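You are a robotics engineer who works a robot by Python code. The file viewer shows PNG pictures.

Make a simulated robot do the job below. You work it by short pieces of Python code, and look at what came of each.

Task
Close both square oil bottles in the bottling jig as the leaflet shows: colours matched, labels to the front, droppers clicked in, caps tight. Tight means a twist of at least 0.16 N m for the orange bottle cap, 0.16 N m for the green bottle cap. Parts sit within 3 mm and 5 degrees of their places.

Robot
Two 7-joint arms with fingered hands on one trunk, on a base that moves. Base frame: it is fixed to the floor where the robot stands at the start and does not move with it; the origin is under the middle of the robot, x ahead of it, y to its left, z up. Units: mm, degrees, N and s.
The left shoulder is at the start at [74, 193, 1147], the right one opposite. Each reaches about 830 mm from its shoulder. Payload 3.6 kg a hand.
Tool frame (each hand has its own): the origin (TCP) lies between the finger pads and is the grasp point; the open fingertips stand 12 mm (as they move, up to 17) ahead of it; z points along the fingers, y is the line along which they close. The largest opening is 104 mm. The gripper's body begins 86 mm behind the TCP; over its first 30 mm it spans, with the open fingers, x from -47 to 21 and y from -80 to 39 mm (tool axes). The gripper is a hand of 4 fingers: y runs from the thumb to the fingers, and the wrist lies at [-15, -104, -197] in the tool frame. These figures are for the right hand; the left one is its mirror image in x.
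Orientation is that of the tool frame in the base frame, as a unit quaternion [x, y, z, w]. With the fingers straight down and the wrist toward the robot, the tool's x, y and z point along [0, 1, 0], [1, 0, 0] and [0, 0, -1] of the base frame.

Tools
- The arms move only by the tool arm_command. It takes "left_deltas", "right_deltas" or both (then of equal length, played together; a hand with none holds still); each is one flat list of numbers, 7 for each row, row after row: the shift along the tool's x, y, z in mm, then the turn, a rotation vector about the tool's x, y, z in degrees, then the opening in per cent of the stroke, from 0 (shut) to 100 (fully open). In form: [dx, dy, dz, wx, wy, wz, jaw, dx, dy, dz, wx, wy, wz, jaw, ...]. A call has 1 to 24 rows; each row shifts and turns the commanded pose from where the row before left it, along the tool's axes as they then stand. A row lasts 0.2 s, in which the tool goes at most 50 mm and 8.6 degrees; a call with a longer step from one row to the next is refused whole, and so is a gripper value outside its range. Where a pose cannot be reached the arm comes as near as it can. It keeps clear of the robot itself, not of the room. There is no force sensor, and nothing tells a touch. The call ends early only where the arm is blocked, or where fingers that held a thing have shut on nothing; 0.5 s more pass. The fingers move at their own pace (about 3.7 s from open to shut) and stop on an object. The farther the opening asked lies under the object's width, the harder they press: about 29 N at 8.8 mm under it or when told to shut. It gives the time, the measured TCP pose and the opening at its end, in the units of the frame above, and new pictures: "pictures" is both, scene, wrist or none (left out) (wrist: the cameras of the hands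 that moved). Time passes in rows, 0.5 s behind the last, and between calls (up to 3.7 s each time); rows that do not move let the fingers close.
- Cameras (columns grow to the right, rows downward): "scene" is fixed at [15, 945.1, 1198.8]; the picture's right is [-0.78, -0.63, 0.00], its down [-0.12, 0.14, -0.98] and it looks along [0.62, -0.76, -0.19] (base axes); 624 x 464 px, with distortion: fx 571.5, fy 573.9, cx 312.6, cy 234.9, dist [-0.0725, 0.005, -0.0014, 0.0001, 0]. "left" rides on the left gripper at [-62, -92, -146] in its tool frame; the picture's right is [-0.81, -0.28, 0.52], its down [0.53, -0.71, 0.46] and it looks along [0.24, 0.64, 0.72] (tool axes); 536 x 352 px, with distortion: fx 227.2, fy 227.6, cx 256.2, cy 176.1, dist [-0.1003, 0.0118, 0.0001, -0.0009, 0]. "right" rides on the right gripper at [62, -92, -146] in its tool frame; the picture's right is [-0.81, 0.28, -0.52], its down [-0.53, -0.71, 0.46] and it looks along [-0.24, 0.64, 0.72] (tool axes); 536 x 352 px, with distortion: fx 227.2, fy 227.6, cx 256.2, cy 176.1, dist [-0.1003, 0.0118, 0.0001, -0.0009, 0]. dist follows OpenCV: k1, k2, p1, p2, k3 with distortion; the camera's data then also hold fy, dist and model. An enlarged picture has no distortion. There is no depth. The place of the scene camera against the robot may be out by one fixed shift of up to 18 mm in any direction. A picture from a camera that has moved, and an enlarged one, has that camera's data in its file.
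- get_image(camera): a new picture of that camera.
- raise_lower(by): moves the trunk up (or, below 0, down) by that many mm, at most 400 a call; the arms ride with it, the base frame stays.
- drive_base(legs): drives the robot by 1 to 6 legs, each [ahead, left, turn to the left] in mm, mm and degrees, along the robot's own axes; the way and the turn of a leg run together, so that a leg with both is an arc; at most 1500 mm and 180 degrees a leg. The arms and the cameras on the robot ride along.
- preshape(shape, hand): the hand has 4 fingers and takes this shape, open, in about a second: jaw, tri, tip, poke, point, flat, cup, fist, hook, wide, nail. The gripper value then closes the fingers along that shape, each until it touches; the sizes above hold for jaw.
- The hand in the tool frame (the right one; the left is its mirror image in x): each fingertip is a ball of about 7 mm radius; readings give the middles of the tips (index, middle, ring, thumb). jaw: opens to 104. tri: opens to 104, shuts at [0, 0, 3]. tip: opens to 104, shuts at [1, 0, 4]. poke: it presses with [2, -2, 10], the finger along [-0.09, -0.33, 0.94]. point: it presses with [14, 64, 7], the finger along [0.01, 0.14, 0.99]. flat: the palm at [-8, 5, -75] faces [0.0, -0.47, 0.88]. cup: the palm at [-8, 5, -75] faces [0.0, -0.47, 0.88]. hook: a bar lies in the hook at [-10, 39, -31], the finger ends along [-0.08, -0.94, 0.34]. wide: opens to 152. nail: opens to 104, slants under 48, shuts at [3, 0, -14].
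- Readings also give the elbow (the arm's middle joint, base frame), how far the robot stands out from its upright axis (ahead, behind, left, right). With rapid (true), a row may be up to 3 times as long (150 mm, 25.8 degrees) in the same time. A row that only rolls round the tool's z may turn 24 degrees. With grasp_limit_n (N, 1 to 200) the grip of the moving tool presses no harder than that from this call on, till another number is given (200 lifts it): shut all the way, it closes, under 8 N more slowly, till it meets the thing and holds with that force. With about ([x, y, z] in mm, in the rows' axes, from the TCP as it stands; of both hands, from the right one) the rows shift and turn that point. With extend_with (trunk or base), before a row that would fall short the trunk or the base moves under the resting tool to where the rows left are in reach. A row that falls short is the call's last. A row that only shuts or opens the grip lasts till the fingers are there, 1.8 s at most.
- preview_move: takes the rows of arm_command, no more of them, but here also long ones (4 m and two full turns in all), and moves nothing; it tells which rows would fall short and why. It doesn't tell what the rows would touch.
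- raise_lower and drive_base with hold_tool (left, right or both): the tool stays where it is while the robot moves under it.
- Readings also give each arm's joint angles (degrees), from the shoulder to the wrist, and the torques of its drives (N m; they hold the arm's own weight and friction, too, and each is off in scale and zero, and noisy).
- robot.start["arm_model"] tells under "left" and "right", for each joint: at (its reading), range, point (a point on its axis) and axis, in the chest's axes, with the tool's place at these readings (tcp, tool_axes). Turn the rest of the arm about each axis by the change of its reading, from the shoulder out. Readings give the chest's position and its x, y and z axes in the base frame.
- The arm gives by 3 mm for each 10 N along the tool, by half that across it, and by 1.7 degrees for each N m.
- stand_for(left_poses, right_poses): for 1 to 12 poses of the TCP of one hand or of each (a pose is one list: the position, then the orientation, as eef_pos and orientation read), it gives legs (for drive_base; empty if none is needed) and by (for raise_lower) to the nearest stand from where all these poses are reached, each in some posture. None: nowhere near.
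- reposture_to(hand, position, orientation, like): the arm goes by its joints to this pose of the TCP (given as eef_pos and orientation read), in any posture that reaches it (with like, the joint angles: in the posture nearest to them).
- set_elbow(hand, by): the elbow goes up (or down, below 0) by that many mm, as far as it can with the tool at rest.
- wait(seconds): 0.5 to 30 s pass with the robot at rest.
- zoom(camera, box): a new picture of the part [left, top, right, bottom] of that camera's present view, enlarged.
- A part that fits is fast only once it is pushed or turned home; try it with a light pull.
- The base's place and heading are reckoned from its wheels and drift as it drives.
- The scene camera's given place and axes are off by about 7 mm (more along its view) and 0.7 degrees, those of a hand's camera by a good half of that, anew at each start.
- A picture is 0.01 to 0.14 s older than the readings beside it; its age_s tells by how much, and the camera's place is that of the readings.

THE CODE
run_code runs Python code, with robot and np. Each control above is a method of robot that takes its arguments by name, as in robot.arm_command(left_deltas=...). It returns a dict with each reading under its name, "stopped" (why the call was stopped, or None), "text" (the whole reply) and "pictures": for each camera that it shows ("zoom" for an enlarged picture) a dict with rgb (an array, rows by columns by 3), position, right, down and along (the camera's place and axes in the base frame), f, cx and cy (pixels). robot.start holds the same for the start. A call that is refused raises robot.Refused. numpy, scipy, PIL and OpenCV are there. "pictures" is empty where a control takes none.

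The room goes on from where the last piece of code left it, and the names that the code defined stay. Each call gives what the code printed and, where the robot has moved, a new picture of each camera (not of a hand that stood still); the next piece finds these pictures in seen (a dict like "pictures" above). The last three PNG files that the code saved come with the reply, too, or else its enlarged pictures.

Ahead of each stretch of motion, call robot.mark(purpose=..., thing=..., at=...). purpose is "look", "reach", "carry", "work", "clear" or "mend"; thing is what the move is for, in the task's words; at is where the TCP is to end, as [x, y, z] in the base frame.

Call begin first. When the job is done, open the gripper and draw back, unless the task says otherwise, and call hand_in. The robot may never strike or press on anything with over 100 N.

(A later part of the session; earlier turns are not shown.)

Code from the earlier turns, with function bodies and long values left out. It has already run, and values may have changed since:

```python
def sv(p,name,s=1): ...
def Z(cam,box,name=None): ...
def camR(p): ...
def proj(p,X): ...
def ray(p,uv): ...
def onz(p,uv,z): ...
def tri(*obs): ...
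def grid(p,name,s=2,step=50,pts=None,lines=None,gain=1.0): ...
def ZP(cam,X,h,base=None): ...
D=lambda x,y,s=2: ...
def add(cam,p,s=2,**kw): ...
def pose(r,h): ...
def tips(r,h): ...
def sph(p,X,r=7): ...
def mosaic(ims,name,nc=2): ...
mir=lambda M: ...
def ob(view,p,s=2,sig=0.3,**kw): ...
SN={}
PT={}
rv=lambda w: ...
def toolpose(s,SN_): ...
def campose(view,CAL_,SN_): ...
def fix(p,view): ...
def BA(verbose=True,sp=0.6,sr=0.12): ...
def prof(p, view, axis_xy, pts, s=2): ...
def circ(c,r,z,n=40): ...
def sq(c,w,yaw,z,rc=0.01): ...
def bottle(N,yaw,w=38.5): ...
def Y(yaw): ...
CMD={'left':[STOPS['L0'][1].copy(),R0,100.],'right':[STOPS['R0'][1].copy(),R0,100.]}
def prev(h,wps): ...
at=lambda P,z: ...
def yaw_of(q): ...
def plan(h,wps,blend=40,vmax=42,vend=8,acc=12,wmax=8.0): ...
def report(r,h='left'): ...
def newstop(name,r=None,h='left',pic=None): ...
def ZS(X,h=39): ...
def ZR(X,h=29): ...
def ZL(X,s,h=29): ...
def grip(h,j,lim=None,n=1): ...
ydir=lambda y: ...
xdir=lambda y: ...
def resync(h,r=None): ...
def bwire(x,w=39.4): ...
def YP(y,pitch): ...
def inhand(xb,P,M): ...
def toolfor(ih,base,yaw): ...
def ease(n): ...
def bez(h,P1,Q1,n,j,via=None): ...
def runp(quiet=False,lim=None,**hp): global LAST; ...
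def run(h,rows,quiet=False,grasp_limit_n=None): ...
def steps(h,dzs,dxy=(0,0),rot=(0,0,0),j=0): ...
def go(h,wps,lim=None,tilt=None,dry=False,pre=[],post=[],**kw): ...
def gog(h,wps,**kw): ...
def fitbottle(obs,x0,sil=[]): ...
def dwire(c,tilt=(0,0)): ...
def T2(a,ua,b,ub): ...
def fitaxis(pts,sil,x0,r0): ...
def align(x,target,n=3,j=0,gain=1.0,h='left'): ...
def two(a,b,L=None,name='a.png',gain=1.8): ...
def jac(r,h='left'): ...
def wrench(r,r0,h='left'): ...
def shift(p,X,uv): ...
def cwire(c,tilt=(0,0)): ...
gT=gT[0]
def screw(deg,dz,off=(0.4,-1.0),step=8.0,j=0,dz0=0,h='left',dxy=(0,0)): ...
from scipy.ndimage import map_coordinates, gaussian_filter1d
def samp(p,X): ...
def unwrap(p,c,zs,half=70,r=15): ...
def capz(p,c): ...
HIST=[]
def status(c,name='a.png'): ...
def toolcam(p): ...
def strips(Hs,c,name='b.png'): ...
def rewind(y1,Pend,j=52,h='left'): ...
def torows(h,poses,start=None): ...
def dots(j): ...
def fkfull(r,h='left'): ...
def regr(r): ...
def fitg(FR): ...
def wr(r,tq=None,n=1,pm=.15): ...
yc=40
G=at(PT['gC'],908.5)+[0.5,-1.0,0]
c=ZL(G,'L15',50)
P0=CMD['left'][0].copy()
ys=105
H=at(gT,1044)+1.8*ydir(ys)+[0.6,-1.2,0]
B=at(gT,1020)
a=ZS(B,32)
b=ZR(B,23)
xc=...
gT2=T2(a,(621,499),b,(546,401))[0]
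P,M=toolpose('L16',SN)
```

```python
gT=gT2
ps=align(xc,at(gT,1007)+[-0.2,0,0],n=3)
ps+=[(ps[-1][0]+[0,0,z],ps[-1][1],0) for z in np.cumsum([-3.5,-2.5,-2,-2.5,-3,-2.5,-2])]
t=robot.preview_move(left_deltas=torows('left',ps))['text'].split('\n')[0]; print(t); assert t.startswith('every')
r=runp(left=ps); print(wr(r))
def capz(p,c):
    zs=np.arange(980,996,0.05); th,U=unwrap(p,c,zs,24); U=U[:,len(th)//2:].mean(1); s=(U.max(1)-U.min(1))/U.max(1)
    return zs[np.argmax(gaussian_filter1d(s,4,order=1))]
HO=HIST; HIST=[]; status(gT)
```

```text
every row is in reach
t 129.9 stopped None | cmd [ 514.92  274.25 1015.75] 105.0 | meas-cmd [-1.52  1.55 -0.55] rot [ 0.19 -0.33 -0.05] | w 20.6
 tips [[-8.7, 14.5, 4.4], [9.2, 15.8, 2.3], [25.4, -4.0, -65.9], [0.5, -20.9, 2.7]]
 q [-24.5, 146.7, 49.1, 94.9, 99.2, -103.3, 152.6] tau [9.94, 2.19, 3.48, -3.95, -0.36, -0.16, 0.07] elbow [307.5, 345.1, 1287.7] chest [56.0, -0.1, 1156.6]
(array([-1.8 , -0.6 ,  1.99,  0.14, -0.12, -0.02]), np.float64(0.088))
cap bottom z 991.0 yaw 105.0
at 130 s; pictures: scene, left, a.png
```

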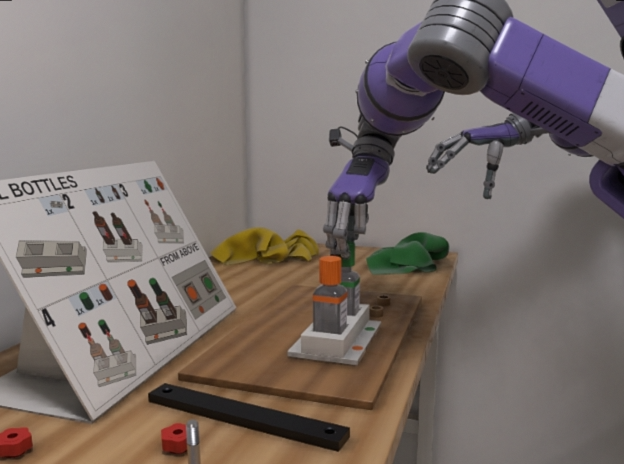

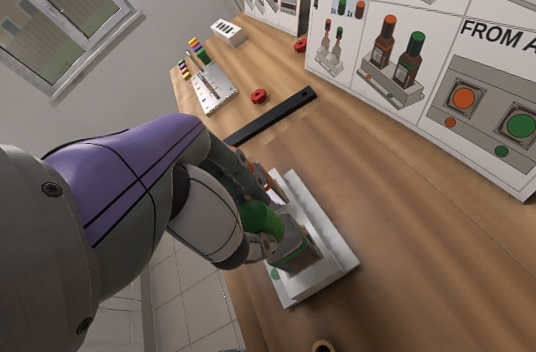

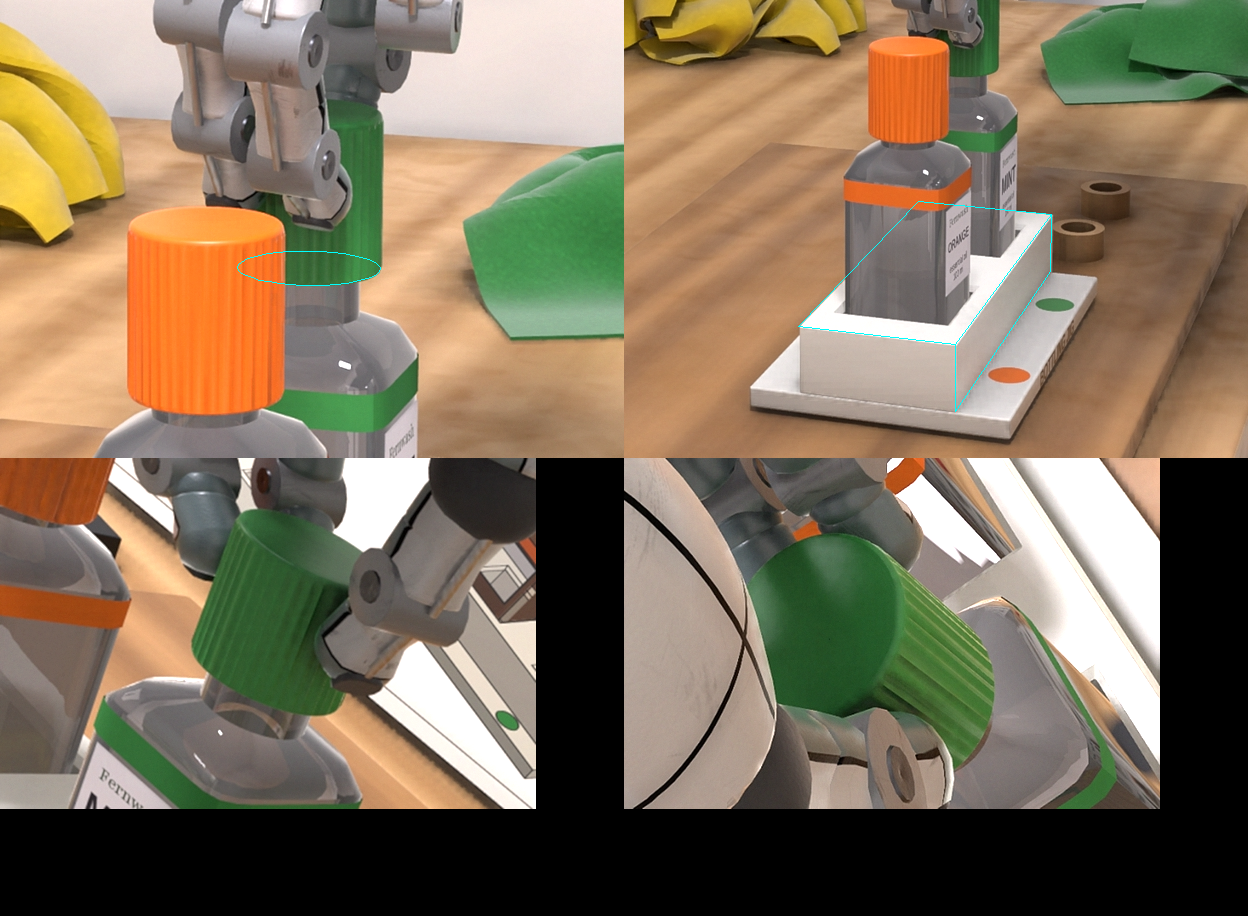

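```python
robot.mark(purpose='work',thing='green bottle cap',at=(CMD['left'][0]-[0,0,6]).tolist())
OFF=(0.6,-1.3)
def ok(ps):
    k=ps if len(ps)<=24 else [ps[i] for i in np.linspace(0,len(ps)-1,24).round().astype(int)]
    t=robot.preview_move(left_deltas=torows('left',k))['text'].split('\n')[0]; print(t); return t.startswith('every')
ps=screw(-176,-1.7,off=OFF,dz0=-2); assert ok(ps)
r=runp(left=ps); status(gT); print(wr(r))
assert not r['stopped'] and HIST[-1]['z']<990.2
ps=screw(-80,-0.8,off=OFF); assert ok(ps)
r=runp(left=ps); status(gT); print(wr(r)); strips(HIST,gT)
```

```text
every row is in reach
t 134.9 stopped None | cmd [ 514.54  271.41 1012.05] -71.0 | meas-cmd [-0.64  0.99  1.25] rot [-0.17 -0.09  0.12] | w 21.0
 tips [[-8.8, 15.0, 3.7], [7.9, 15.4, 2.9], [25.4, -4.0, -65.9], [-1.3, -20.5, 3.0]]
 q [-29.5, 116.6, 58.4, 88.8, 135.9, -65.1, -57.1] tau [6.91, 4.9, 4.0, -2.32, -0.18, 0.23, -0.05] elbow [220.7, 457.3, 1217.0] chest [55.8, -0.6, 1157.1]
cap bottom z 989.7 yaw -71.0
(array([-1.42, -0.89,  4.07, -0.03, -0.1 ,  0.14]), np.float64(0.091))
every row is in reach
t 137.3 stopped None | cmd [ 513.25  272.73 1011.25] -151.0 | meas-cmd [-3.05  0.47  0.25] rot [-0.15 -0.24  0.59] | w 20.8
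 tips [[-8.7, 14.0, 3.8], [7.9, 15.4, 2.9], [25.4, -4.0, -65.9], [0.3, -21.6, 3.4]]
 q [-42.7, 142.9, 65.3, 56.6, 136.3, -113.6, -129.0] tau [10.07, 2.05, 2.59, -1.95, -0.01, -0.48, 0.02] elbow [332.3, 363.5, 1214.3] chest [56.0, -0.3, 1157.1]
cap bottom z 988.85 yaw -151.0
(array([ 0.92, -0.71,  3.57,  0.04, -0.02,  0.1 ]), np.float64(0.066))
at 137 s; pictures: scene, left, a.png, b.png
```

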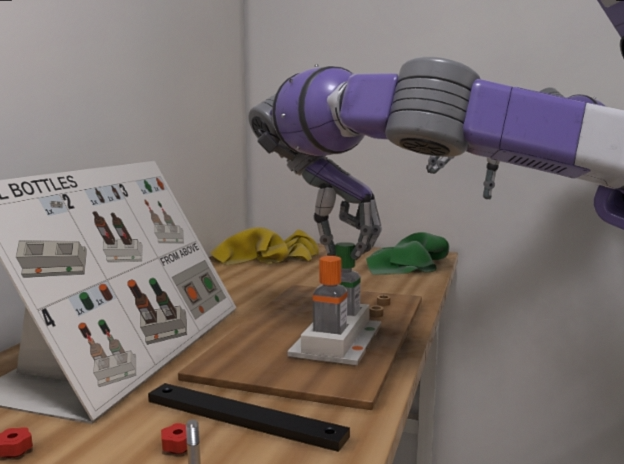

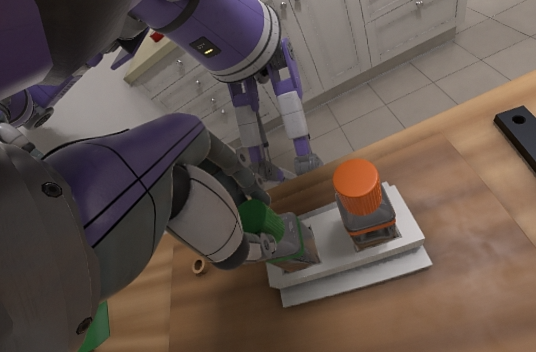

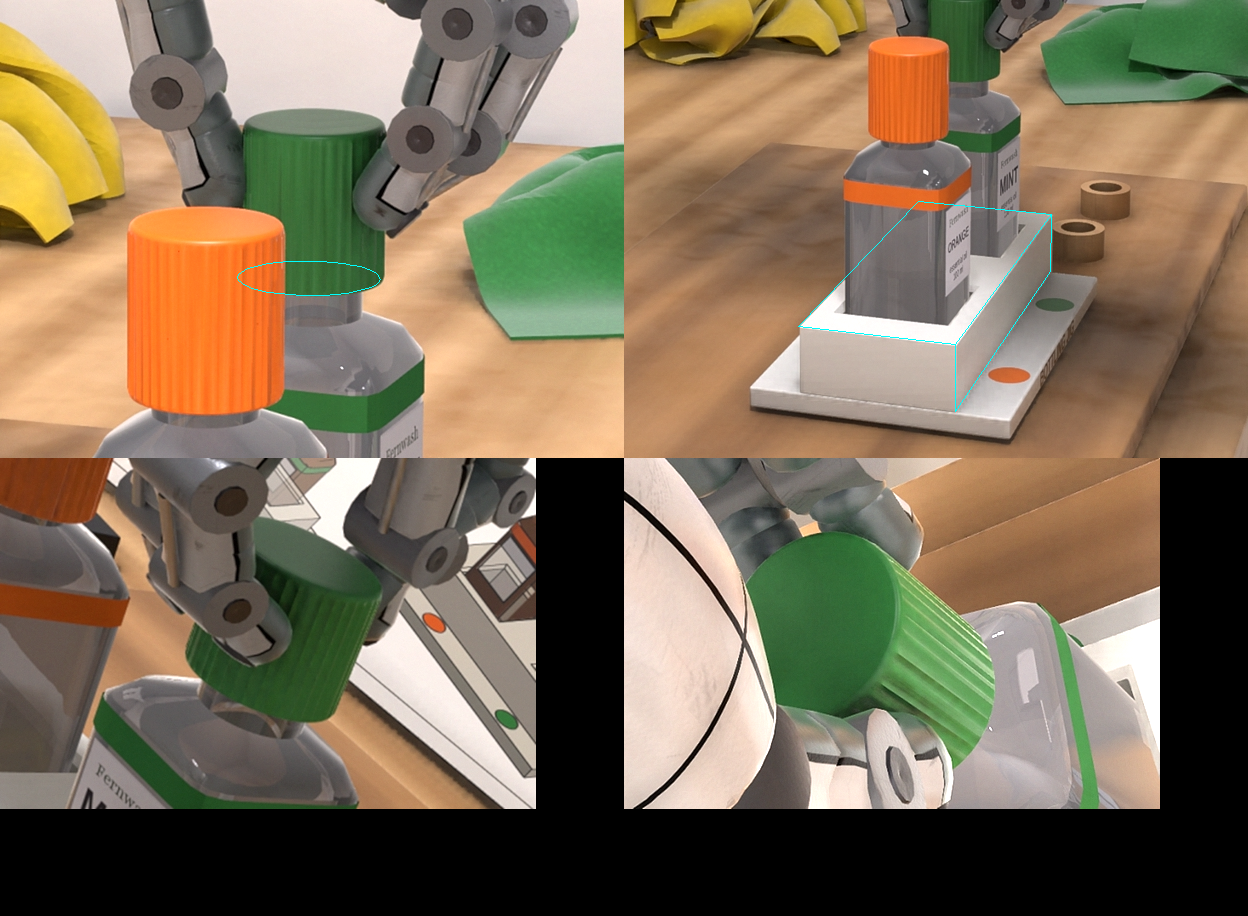

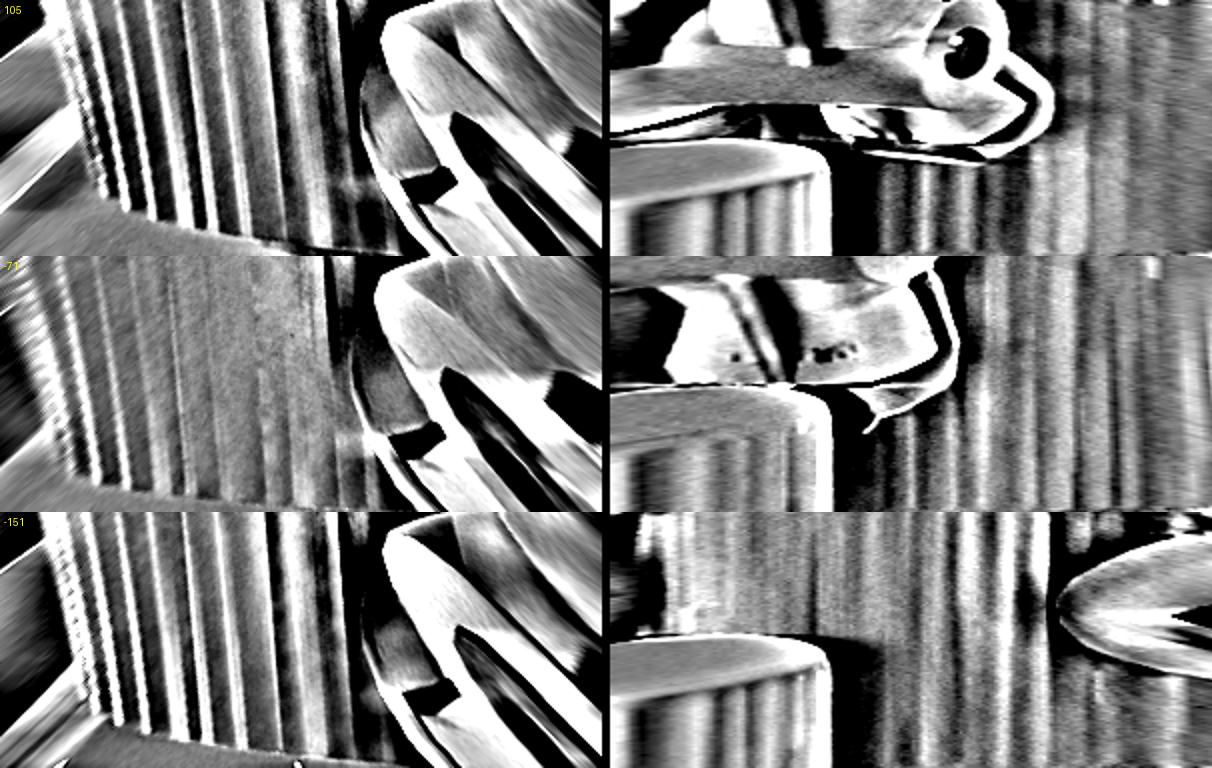

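```python
ps=rewind(105,[513.9,273.1,1012.0],j=48); assert ok(ps)
ps+=[(ps[-1][0],ps[-1][1],0)]*2
r=runp(left=ps,lim=13); assert not r['stopped']; status(gT); w_=wr(r); print(w_); assert np.abs(w_[0][:3]).max()<4
ps=screw(-176,-1.6,off=(0.4,-1.0),dz0=-3,dxy=(0.6,0.3)); assert ok(ps)
r=runp(left=ps); status(gT); w_=wr(r); print(w_)
assert not r['stopped'] and HIST[-1]['z']<987.9 and abs(r['left_fingertips'][3][0])<2.5
ps=screw(-80,-0.7,off=(0.4,-1.0),dxy=(0.6,0.3)); assert ok(ps)
r=runp(left=ps); status(gT); print(wr(r)); strips(HIST[-3:],gT)
```

```text
every row is in reach
t 143.8 stopped None | cmd [ 513.9  273.1 1012. ] 105.0 | meas-cmd [-0.2  1.3 -1.7] rot [ 0.26 -0.2   0.06] | w 21.9
 tips [[-9.1, 15.5, 3.8], [9.5, 15.3, 3.3], [25.2, -7.0, -61.8], [0.2, -22.1, 2.7]]
 q [-25.6, 146.7, 49.4, 93.1, 100.5, -103.5, 150.6] tau [11.27, 2.78, 4.37, -3.49, -0.25, -0.48, 0.06] elbow [313.2, 343.4, 1286.4] chest [56.1, -0.0, 1157.1]
cap bottom z 989.3 yaw 105.0
(array([-0.3 ,  0.83, -1.21,  0.05, -0.06,  0.01]), np.float64(0.084))
every row is in reach
t 148.9 stopped None | cmd [ 514.32  271.25 1007.4 ] -71.0 | meas-cmd [-1.22  0.15  0.2 ] rot [-0.19 -0.26  0.23] | w 21.4
 tips [[-9.1, 15.5, 3.8], [8.5, 13.6, 3.9], [25.4, -5.2, -64.0], [-0.7, -22.2, 3.3]]
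 q [-29.2, 115.6, 58.3, 91.5, 132.9, -62.8, -56.0] tau [7.08, 4.11, 4.21, -2.15, -0.21, 0.06, -0.02] elbow [217.2, 463.8, 1214.9] chest [55.8, -0.4, 1157.1]
cap bottom z 987.55 yaw -71.0
(array([-0.14, -2.1 ,  2.96, -0.  , -0.03,  0.09]), np.float64(0.089))
every row is in reach
t 151.3 stopped None | cmd [ 513.9  272.5 1006.7] -151.0 | meas-cmd [-1.5  0.8  0.4] rot [-0.21 -0.14  0.23] | w 21.4
 tips [[-9.3, 14.3, 4.0], [9.0, 15.9, 3.7], [24.6, -4.2, -65.8], [0.3, -22.3, 2.7]]
 q [-42.8, 141.5, 65.6, 58.1, 136.2, -111.6, -130.2] tau [10.1, 1.85, 3.21, -2.43, -0.27, 0.01, 0.0] elbow [325.2, 364.8, 1215.3] chest [55.8, -0.6, 1157.1]
cap bottom z 987.35 yaw -151.0
(array([-1.97, -1.3 ,  3.26,  0.05, -0.  ,  0.05]), np.float64(0.065))
at 151 s; pictures: scene, left, a.png, b.png
```

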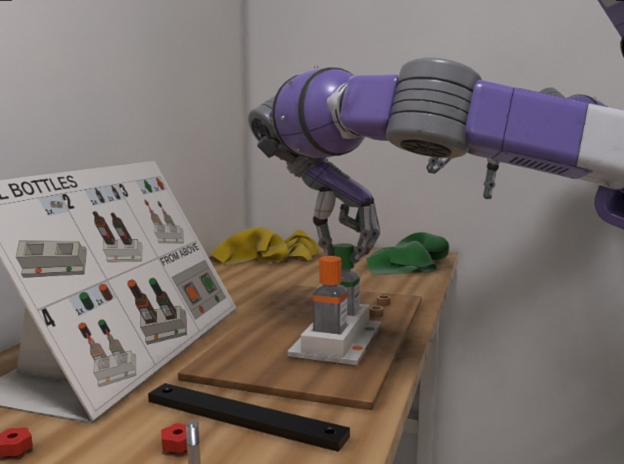

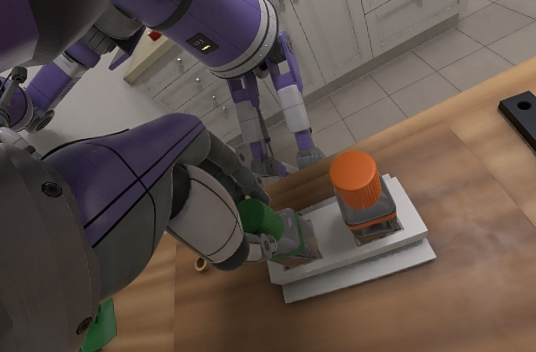

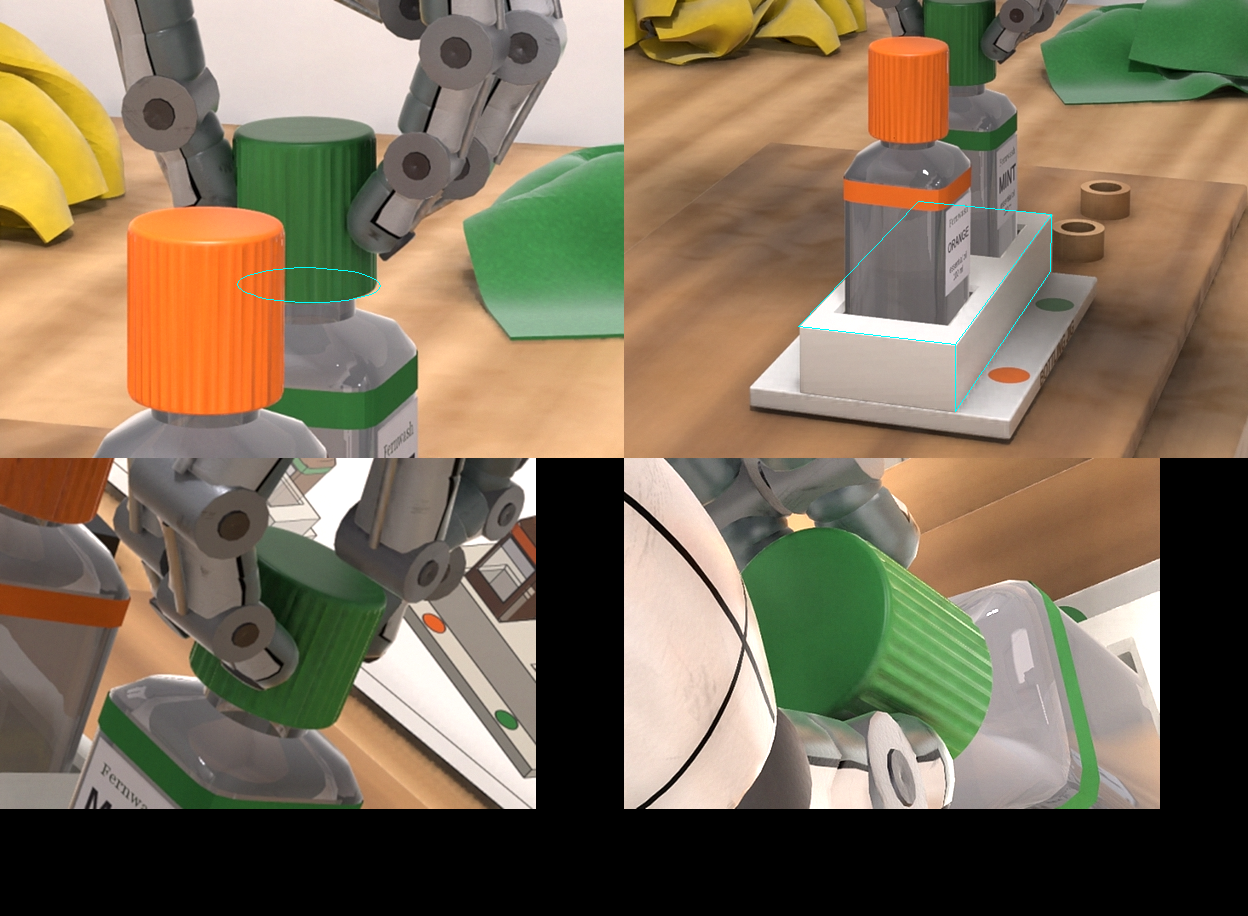

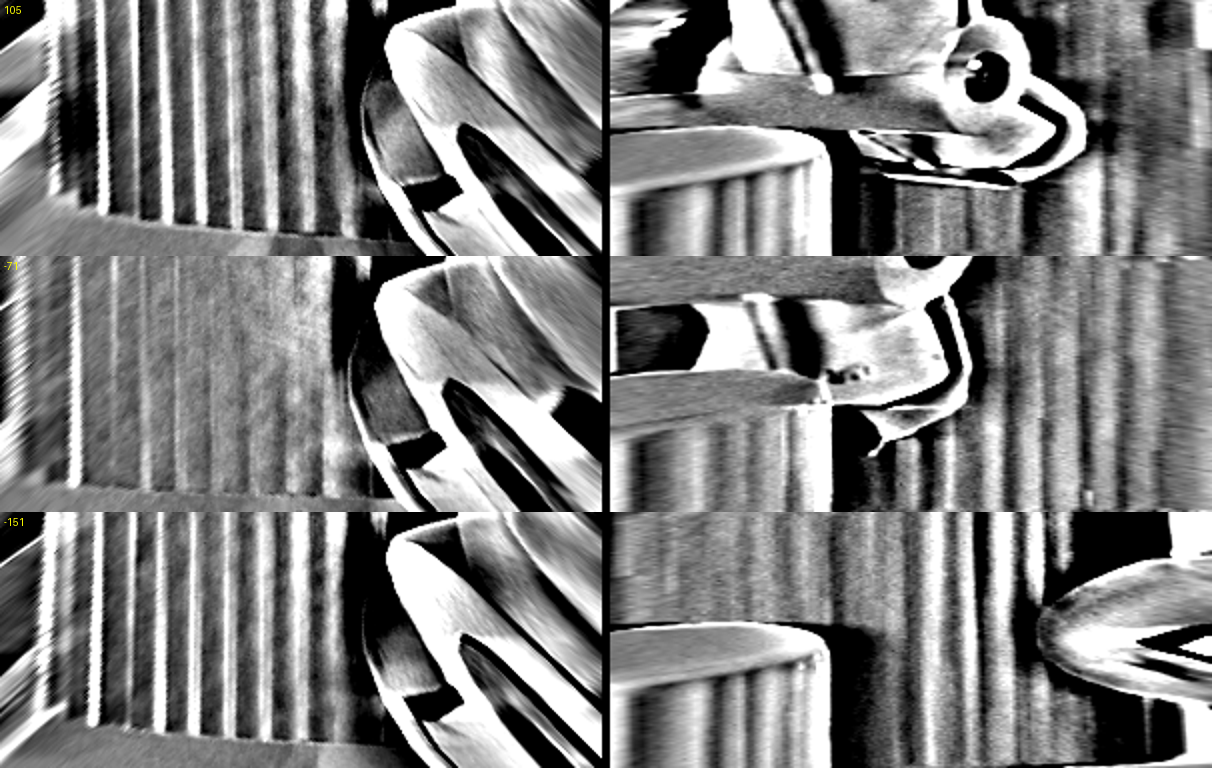

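```python
ps=rewind(105,[513.8,273.2,1011.0],j=48); assert ok(ps)
ps+=[(ps[-1][0],ps[-1][1],0)]*2
r=runp(left=ps,lim=13); assert not r['stopped']; status(gT); w_=wr(r); print(w_); assert np.abs(w_[0][:3]).max()<4
ps=screw(-176,-1.6,off=(0.4,-1.0),dz0=-3.3,dxy=(0.6,-0.2)); assert ok(ps)
r=runp(left=ps); status(gT); w_=wr(r); print(w_); strips(HIST[-2:],gT)
```

```text
every row is in reach
t 157.9 stopped None | cmd [ 513.8  273.2 1011. ] 105.0 | meas-cmd [-1.1  2.1 -2.8] rot [ 0.01 -0.11  0.17] | w 21.3
 tips [[-9.1, 17.3, 3.7], [8.6, 17.4, 4.1], [25.5, -6.5, -62.0], [0.0, -20.1, 2.9]]
 q [-25.6, 146.8, 49.2, 93.0, 100.8, -103.2, 150.7] tau [10.56, 2.58, 3.4, -3.3, -0.35, -0.64, 0.11] elbow [309.1, 346.6, 1287.9] chest [56.2, -0.1, 1156.6]
cap bottom z 986.7 yaw 105.0
(array([ 0.02, -0.63,  0.6 , -0.03, -0.04, -0.01]), np.float64(0.083))
every row is in reach
t 162.9 stopped None | cmd [ 514.22  270.85 1006.1 ] -71.0 | meas-cmd [ 0.18  2.05 -0.7 ] rot [ 0.08 -0.45  0.11] | w 21.4
 tips [[-8.9, 15.9, 3.8], [9.3, 17.5, 2.7], [25.4, -4.3, -66.6], [-0.9, -20.3, 3.0]]
 q [-28.6, 115.7, 57.2, 91.9, 132.9, -62.1, -56.2] tau [7.34, 4.95, 5.03, -1.56, 0.33, 0.45, 0.0] elbow [217.8, 463.6, 1216.4] chest [55.7, -0.1, 1157.4]
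cap bottom z 985.85 yaw -71.0
(array([-1.05,  0.81,  2.47,  0.05, -0.  ,  0.12]), np.float64(0.088))
at 163 s; pictures: scene, left, a.png, b.png
```

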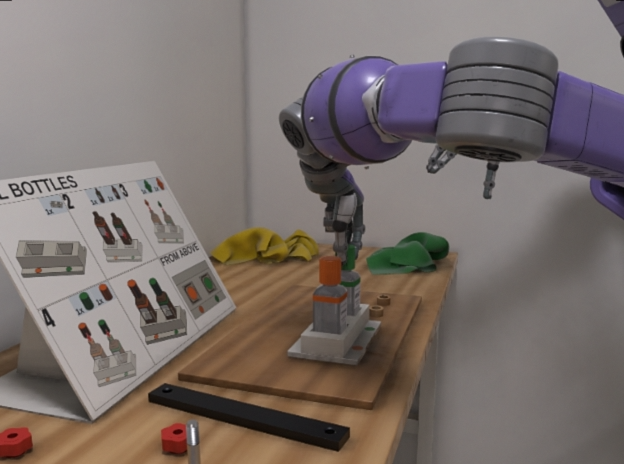

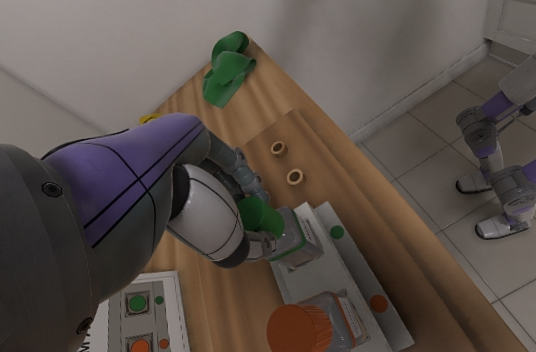

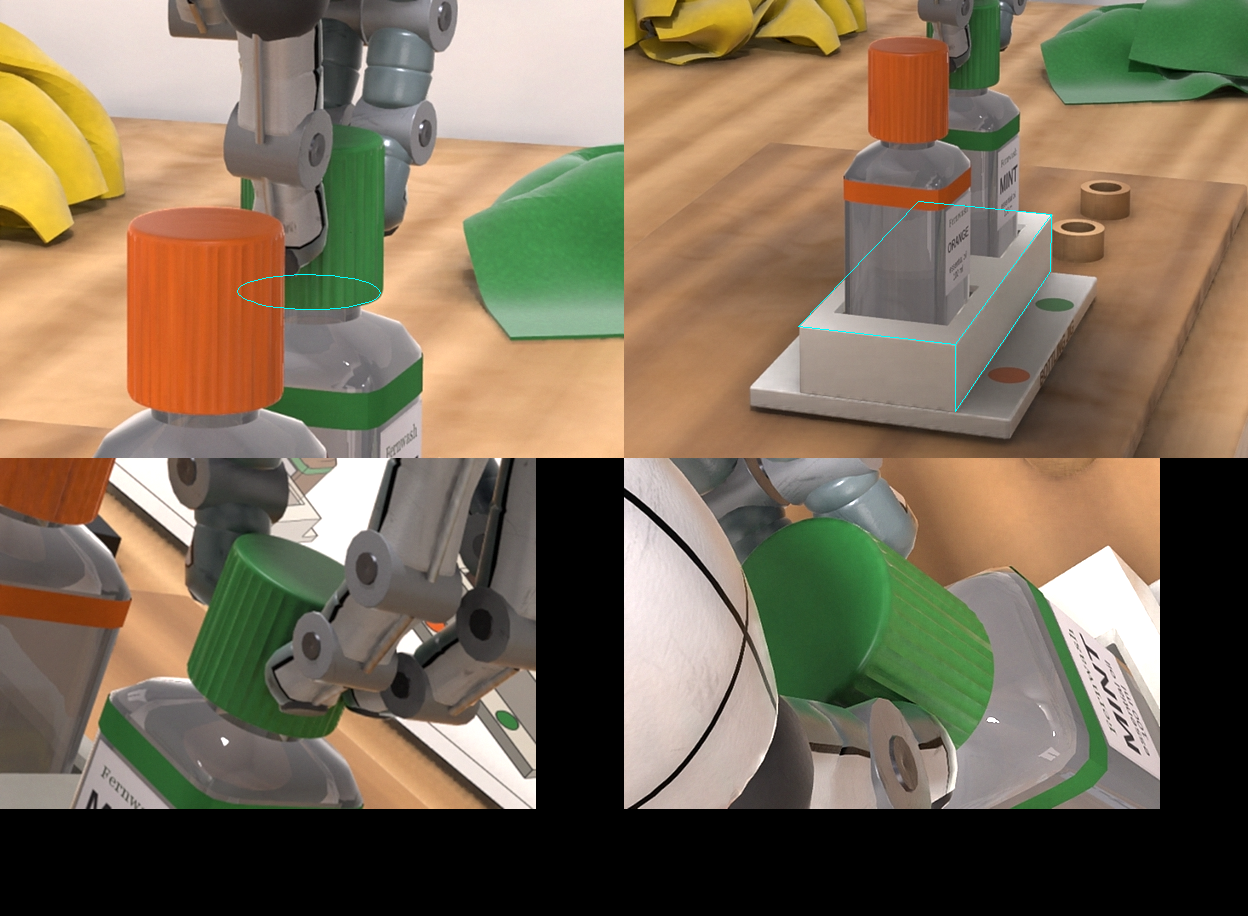

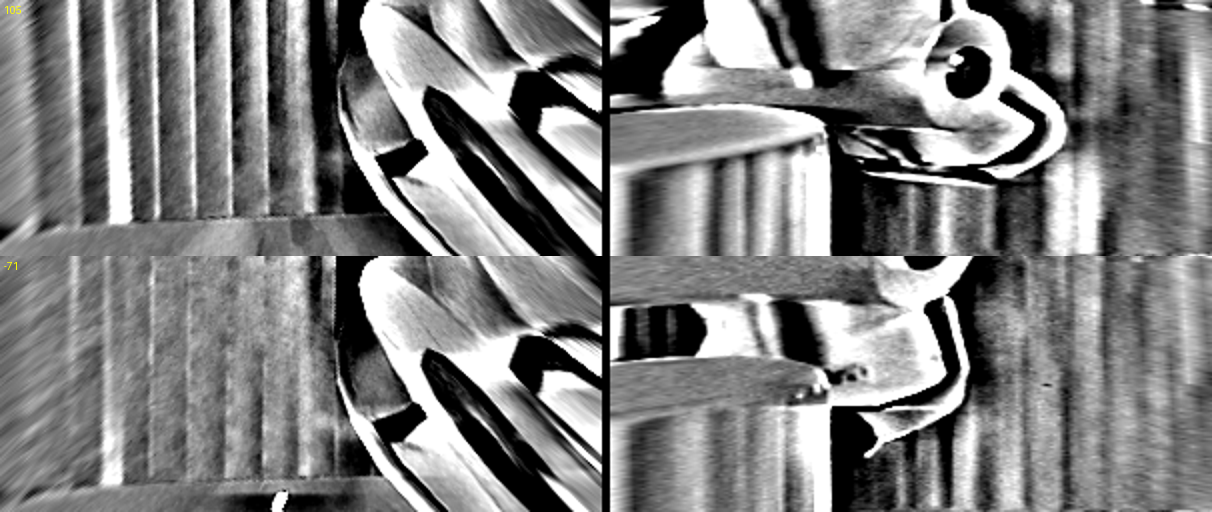

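```python
ps=screw(-48,-2.0,off=(0.4,-1.0),step=7,dxy=(0.3,0.3))
r=runp(left=ps,lim=15); status(gT); w_=wr(r); print(w_); strips(HIST[-2:],gT)
```

```text
t 164.8 stopped None | cmd [ 513.74  271.55 1004.1 ] -119.0 | meas-cmd [-0.84  1.65  0.8 ] rot [ 0.08 -0.61  0.51] | w 21.1
 tips [[-9.0, 17.0, 3.8], [9.8, 14.6, 3.9], [25.4, -4.3, -66.6], [-4.9, -20.4, 3.6]]
 q [-39.6, 131.5, 63.9, 68.2, 142.3, -93.6, -102.9] tau [8.58, 3.68, 2.88, -0.56, 0.12, -0.12, -0.14] elbow [291.4, 409.5, 1217.2] chest [56.7, -0.9, 1156.7]
cap bottom z 985.1 yaw -119.0
(array([ 0.53,  1.28,  5.65, -0.04,  0.04,  0.26]), np.float64(0.075))
at 165 s; pictures: scene, left, a.png, b.png
```

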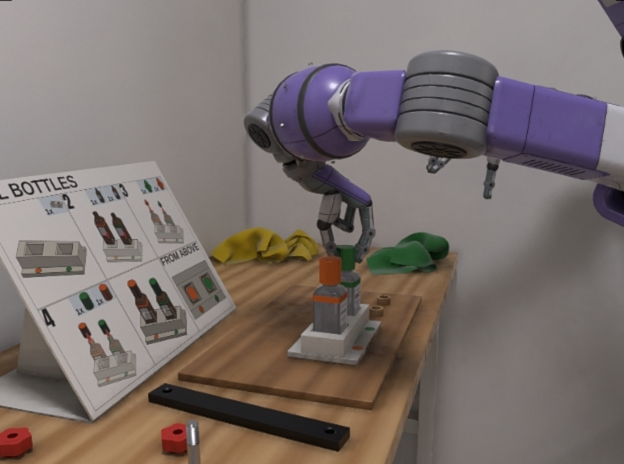

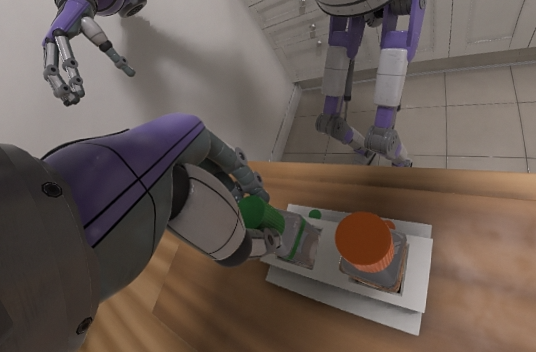

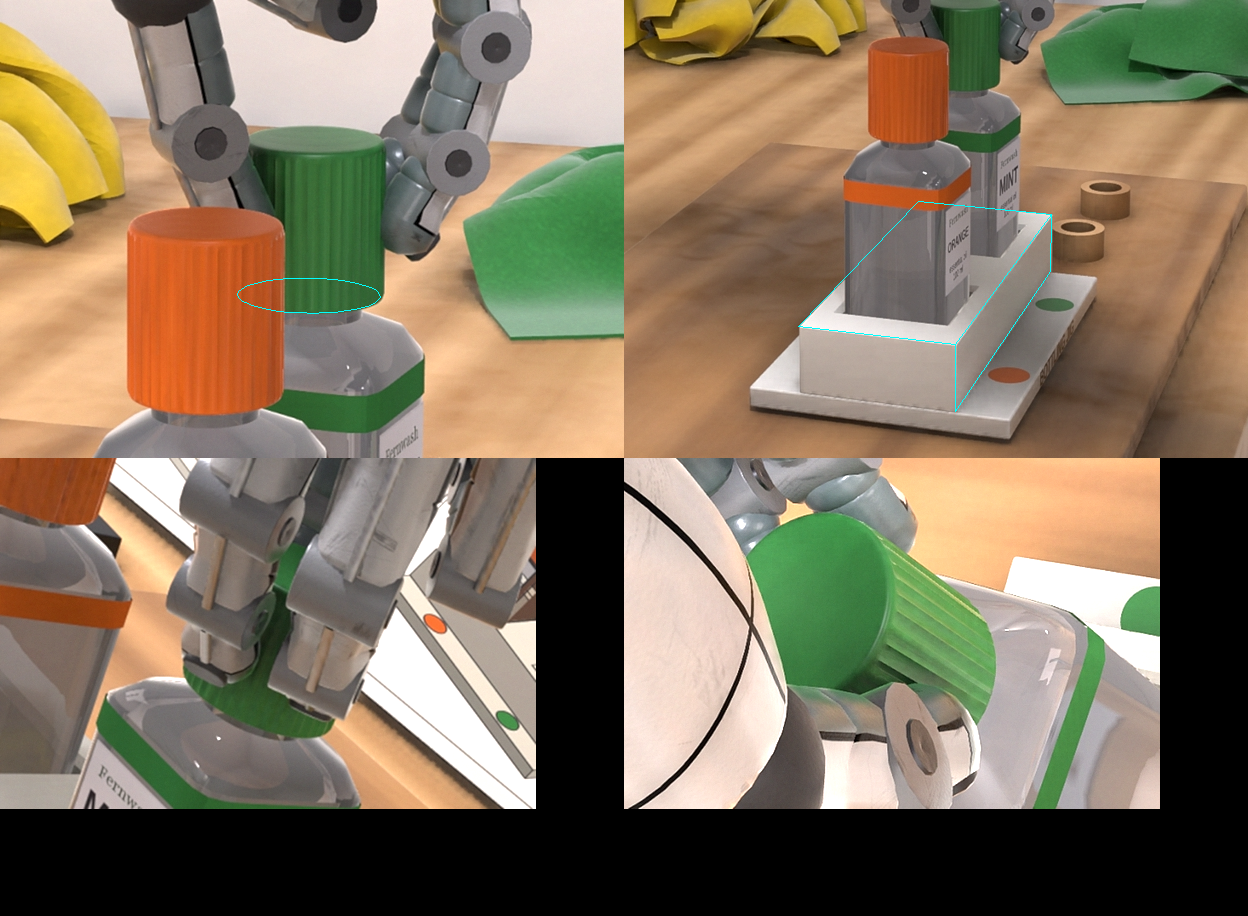

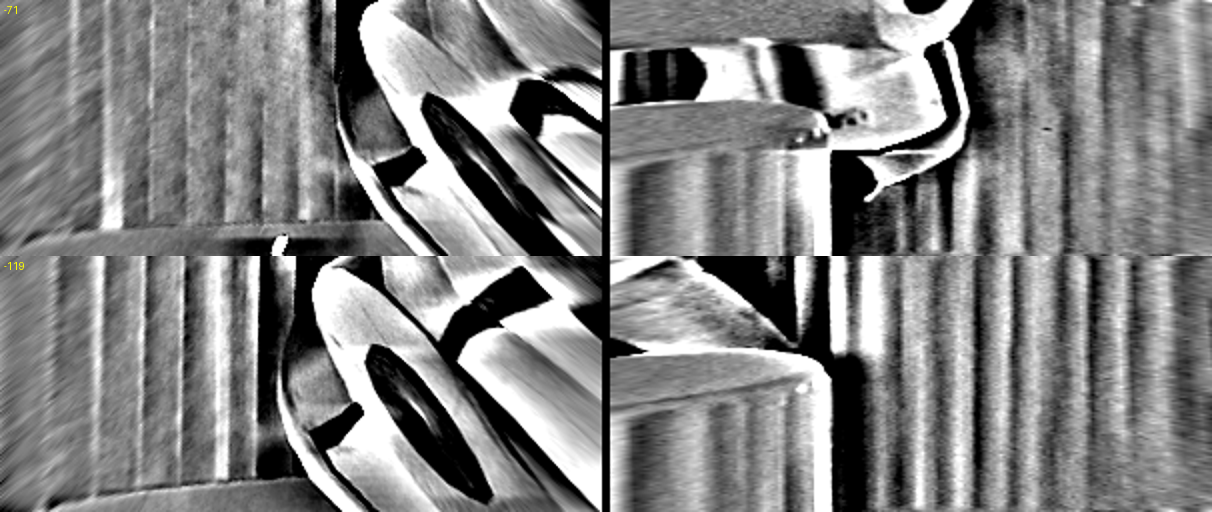

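```python
r=runp(left=screw(-14,-0.3,step=3.5),lim=18); status(gT); strips(HIST[-2:],gT)
TQ=[r['left_joint torques'],robot.wait(seconds=0.5)['left_joint torques']]
print(np.array(TQ)); print(wr(r),wr(r,np.mean(TQ,0),2)); print(dots(HIST[-1]['j'])[2:])
```

```text
t 166.1 stopped None | cmd [ 513.6   271.77 1003.8 ] -133.0 | meas-cmd [-0.2   2.23 -0.  ] rot [ 0.   -0.62  0.8 ] | w 20.9
 tips [[-9.0, 17.0, 3.8], [8.9, 17.2, 3.0], [25.4, -4.3, -66.6], [-3.9, -19.1, 2.9]]
 q [-41.4, 136.2, 64.6, 62.6, 140.7, -102.0, -114.9] tau [9.22, 3.64, 3.41, -1.15, 0.06, 0.56, -0.29] elbow [308.8, 389.4, 1215.7] chest [56.2, -0.8, 1156.7]
cap bottom z 985.05 yaw -133.0
[[ 9.22  3.64  3.41 -1.15  0.06  0.56 -0.29]
 [ 9.34  3.55  3.74 -0.57  0.26  0.64 -0.37]]
(array([-2.76,  1.75,  5.61, -0.02,  0.04,  0.29]), np.float64(0.07)) (array([-2.53,  2.14,  5.54,  0.  ,  0.1 ,  0.29]), np.float64(0.063))
[475.03 258.03]
at 167 s; pictures: scene, left, a.png, b.png
```

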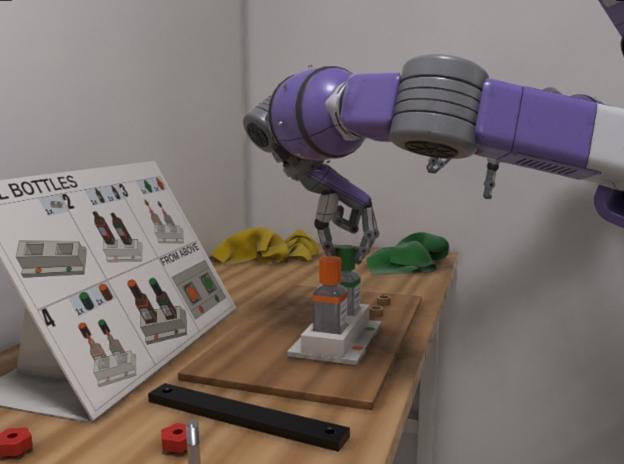

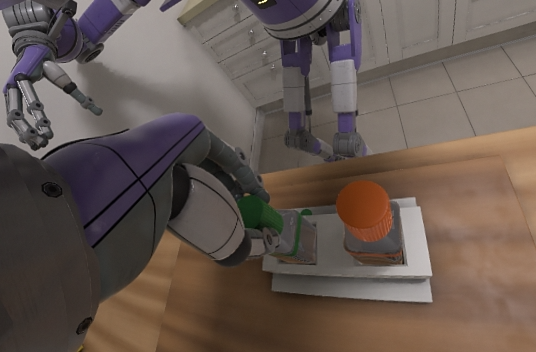

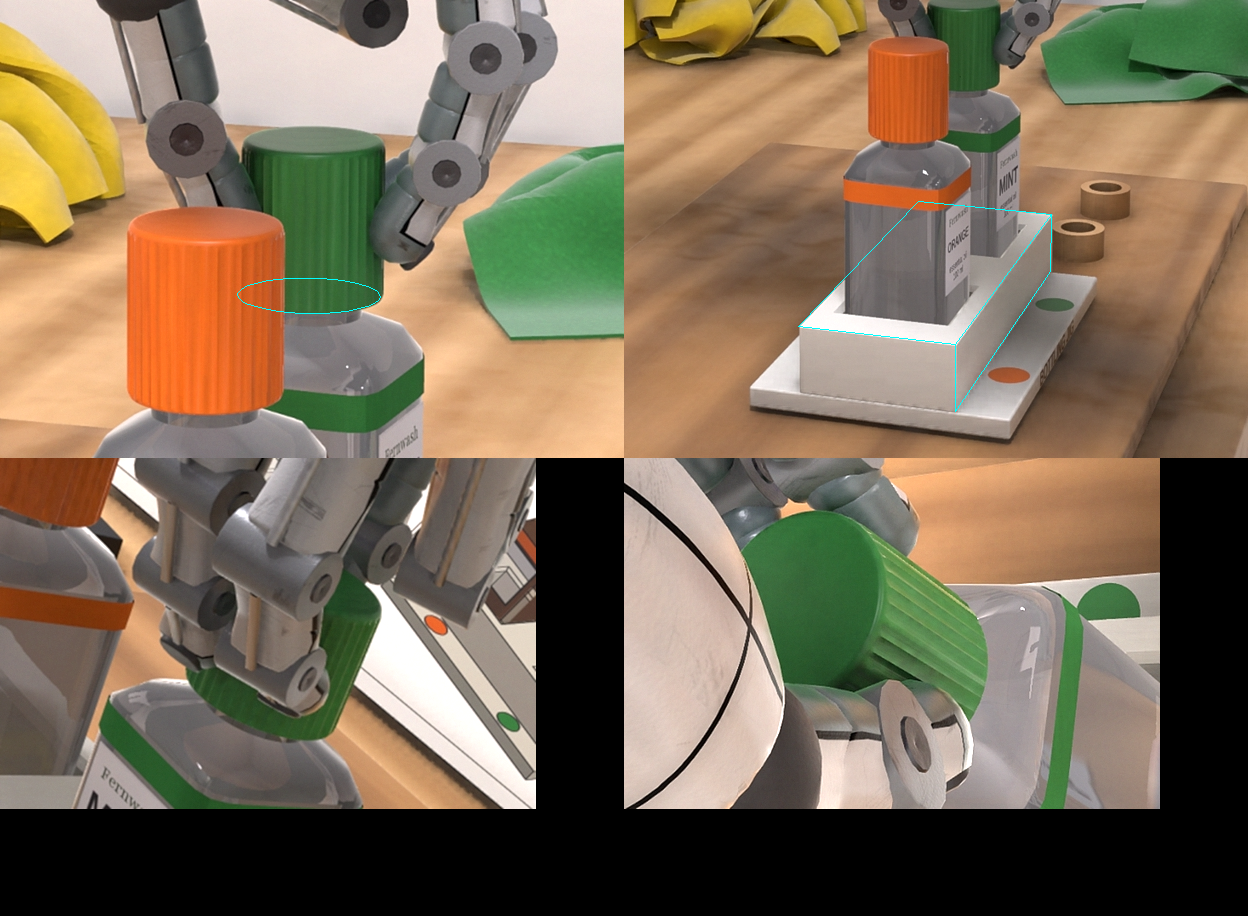

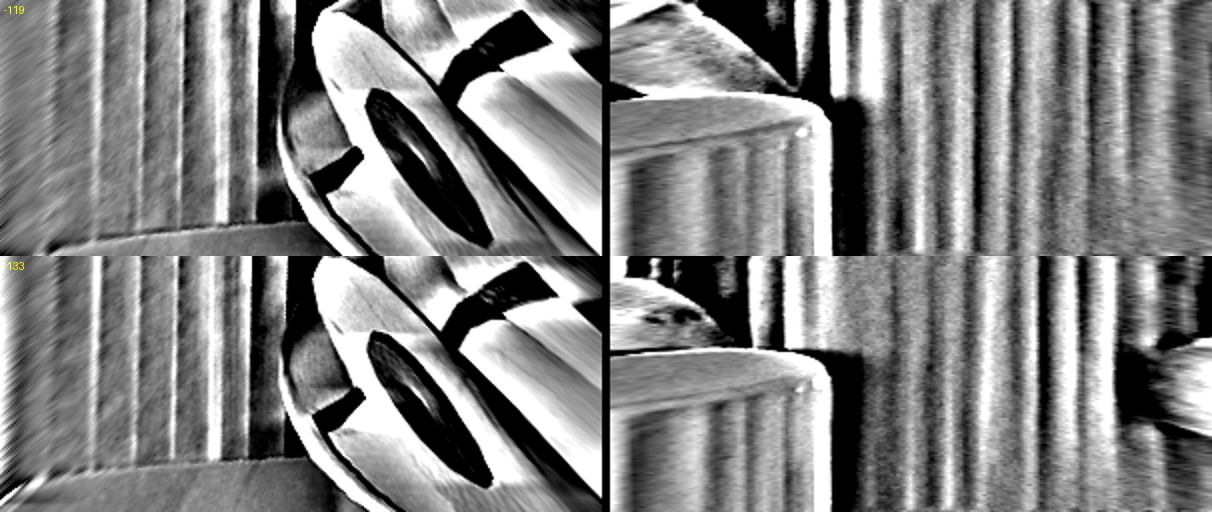

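```python
r=runp(left=screw(-7,-0.1,step=3.5,dxy=(-0.4,0.3))); status(gT); strips(HIST[-3:],gT); print(wr(r))
```

```text
t 167.4 stopped None | cmd [ 513.15  272.19 1003.7 ] -140.0 | meas-cmd [-0.55  0.61 -1.7 ] rot [-0.14 -0.57  0.71] | w 20.6
 tips [[-8.5, 17.2, 4.2], [9.2, 15.8, 3.2], [25.4, -4.3, -66.6], [-0.6, -18.5, 2.8]]
 q [-42.0, 138.3, 64.8, 60.9, 139.3, -105.4, -120.8] tau [9.1, 3.21, 3.89, -1.29, 0.06, -0.06, -0.28] elbow [315.2, 378.6, 1213.9] chest [56.8, -0.9, 1156.7]
cap bottom z 985.05 yaw -140.0
(array([-1.19,  1.02,  3.93, -0.04, -0.  ,  0.42]), np.float64(0.067))
at 167 s; pictures: scene, left, a.png, b.png
```

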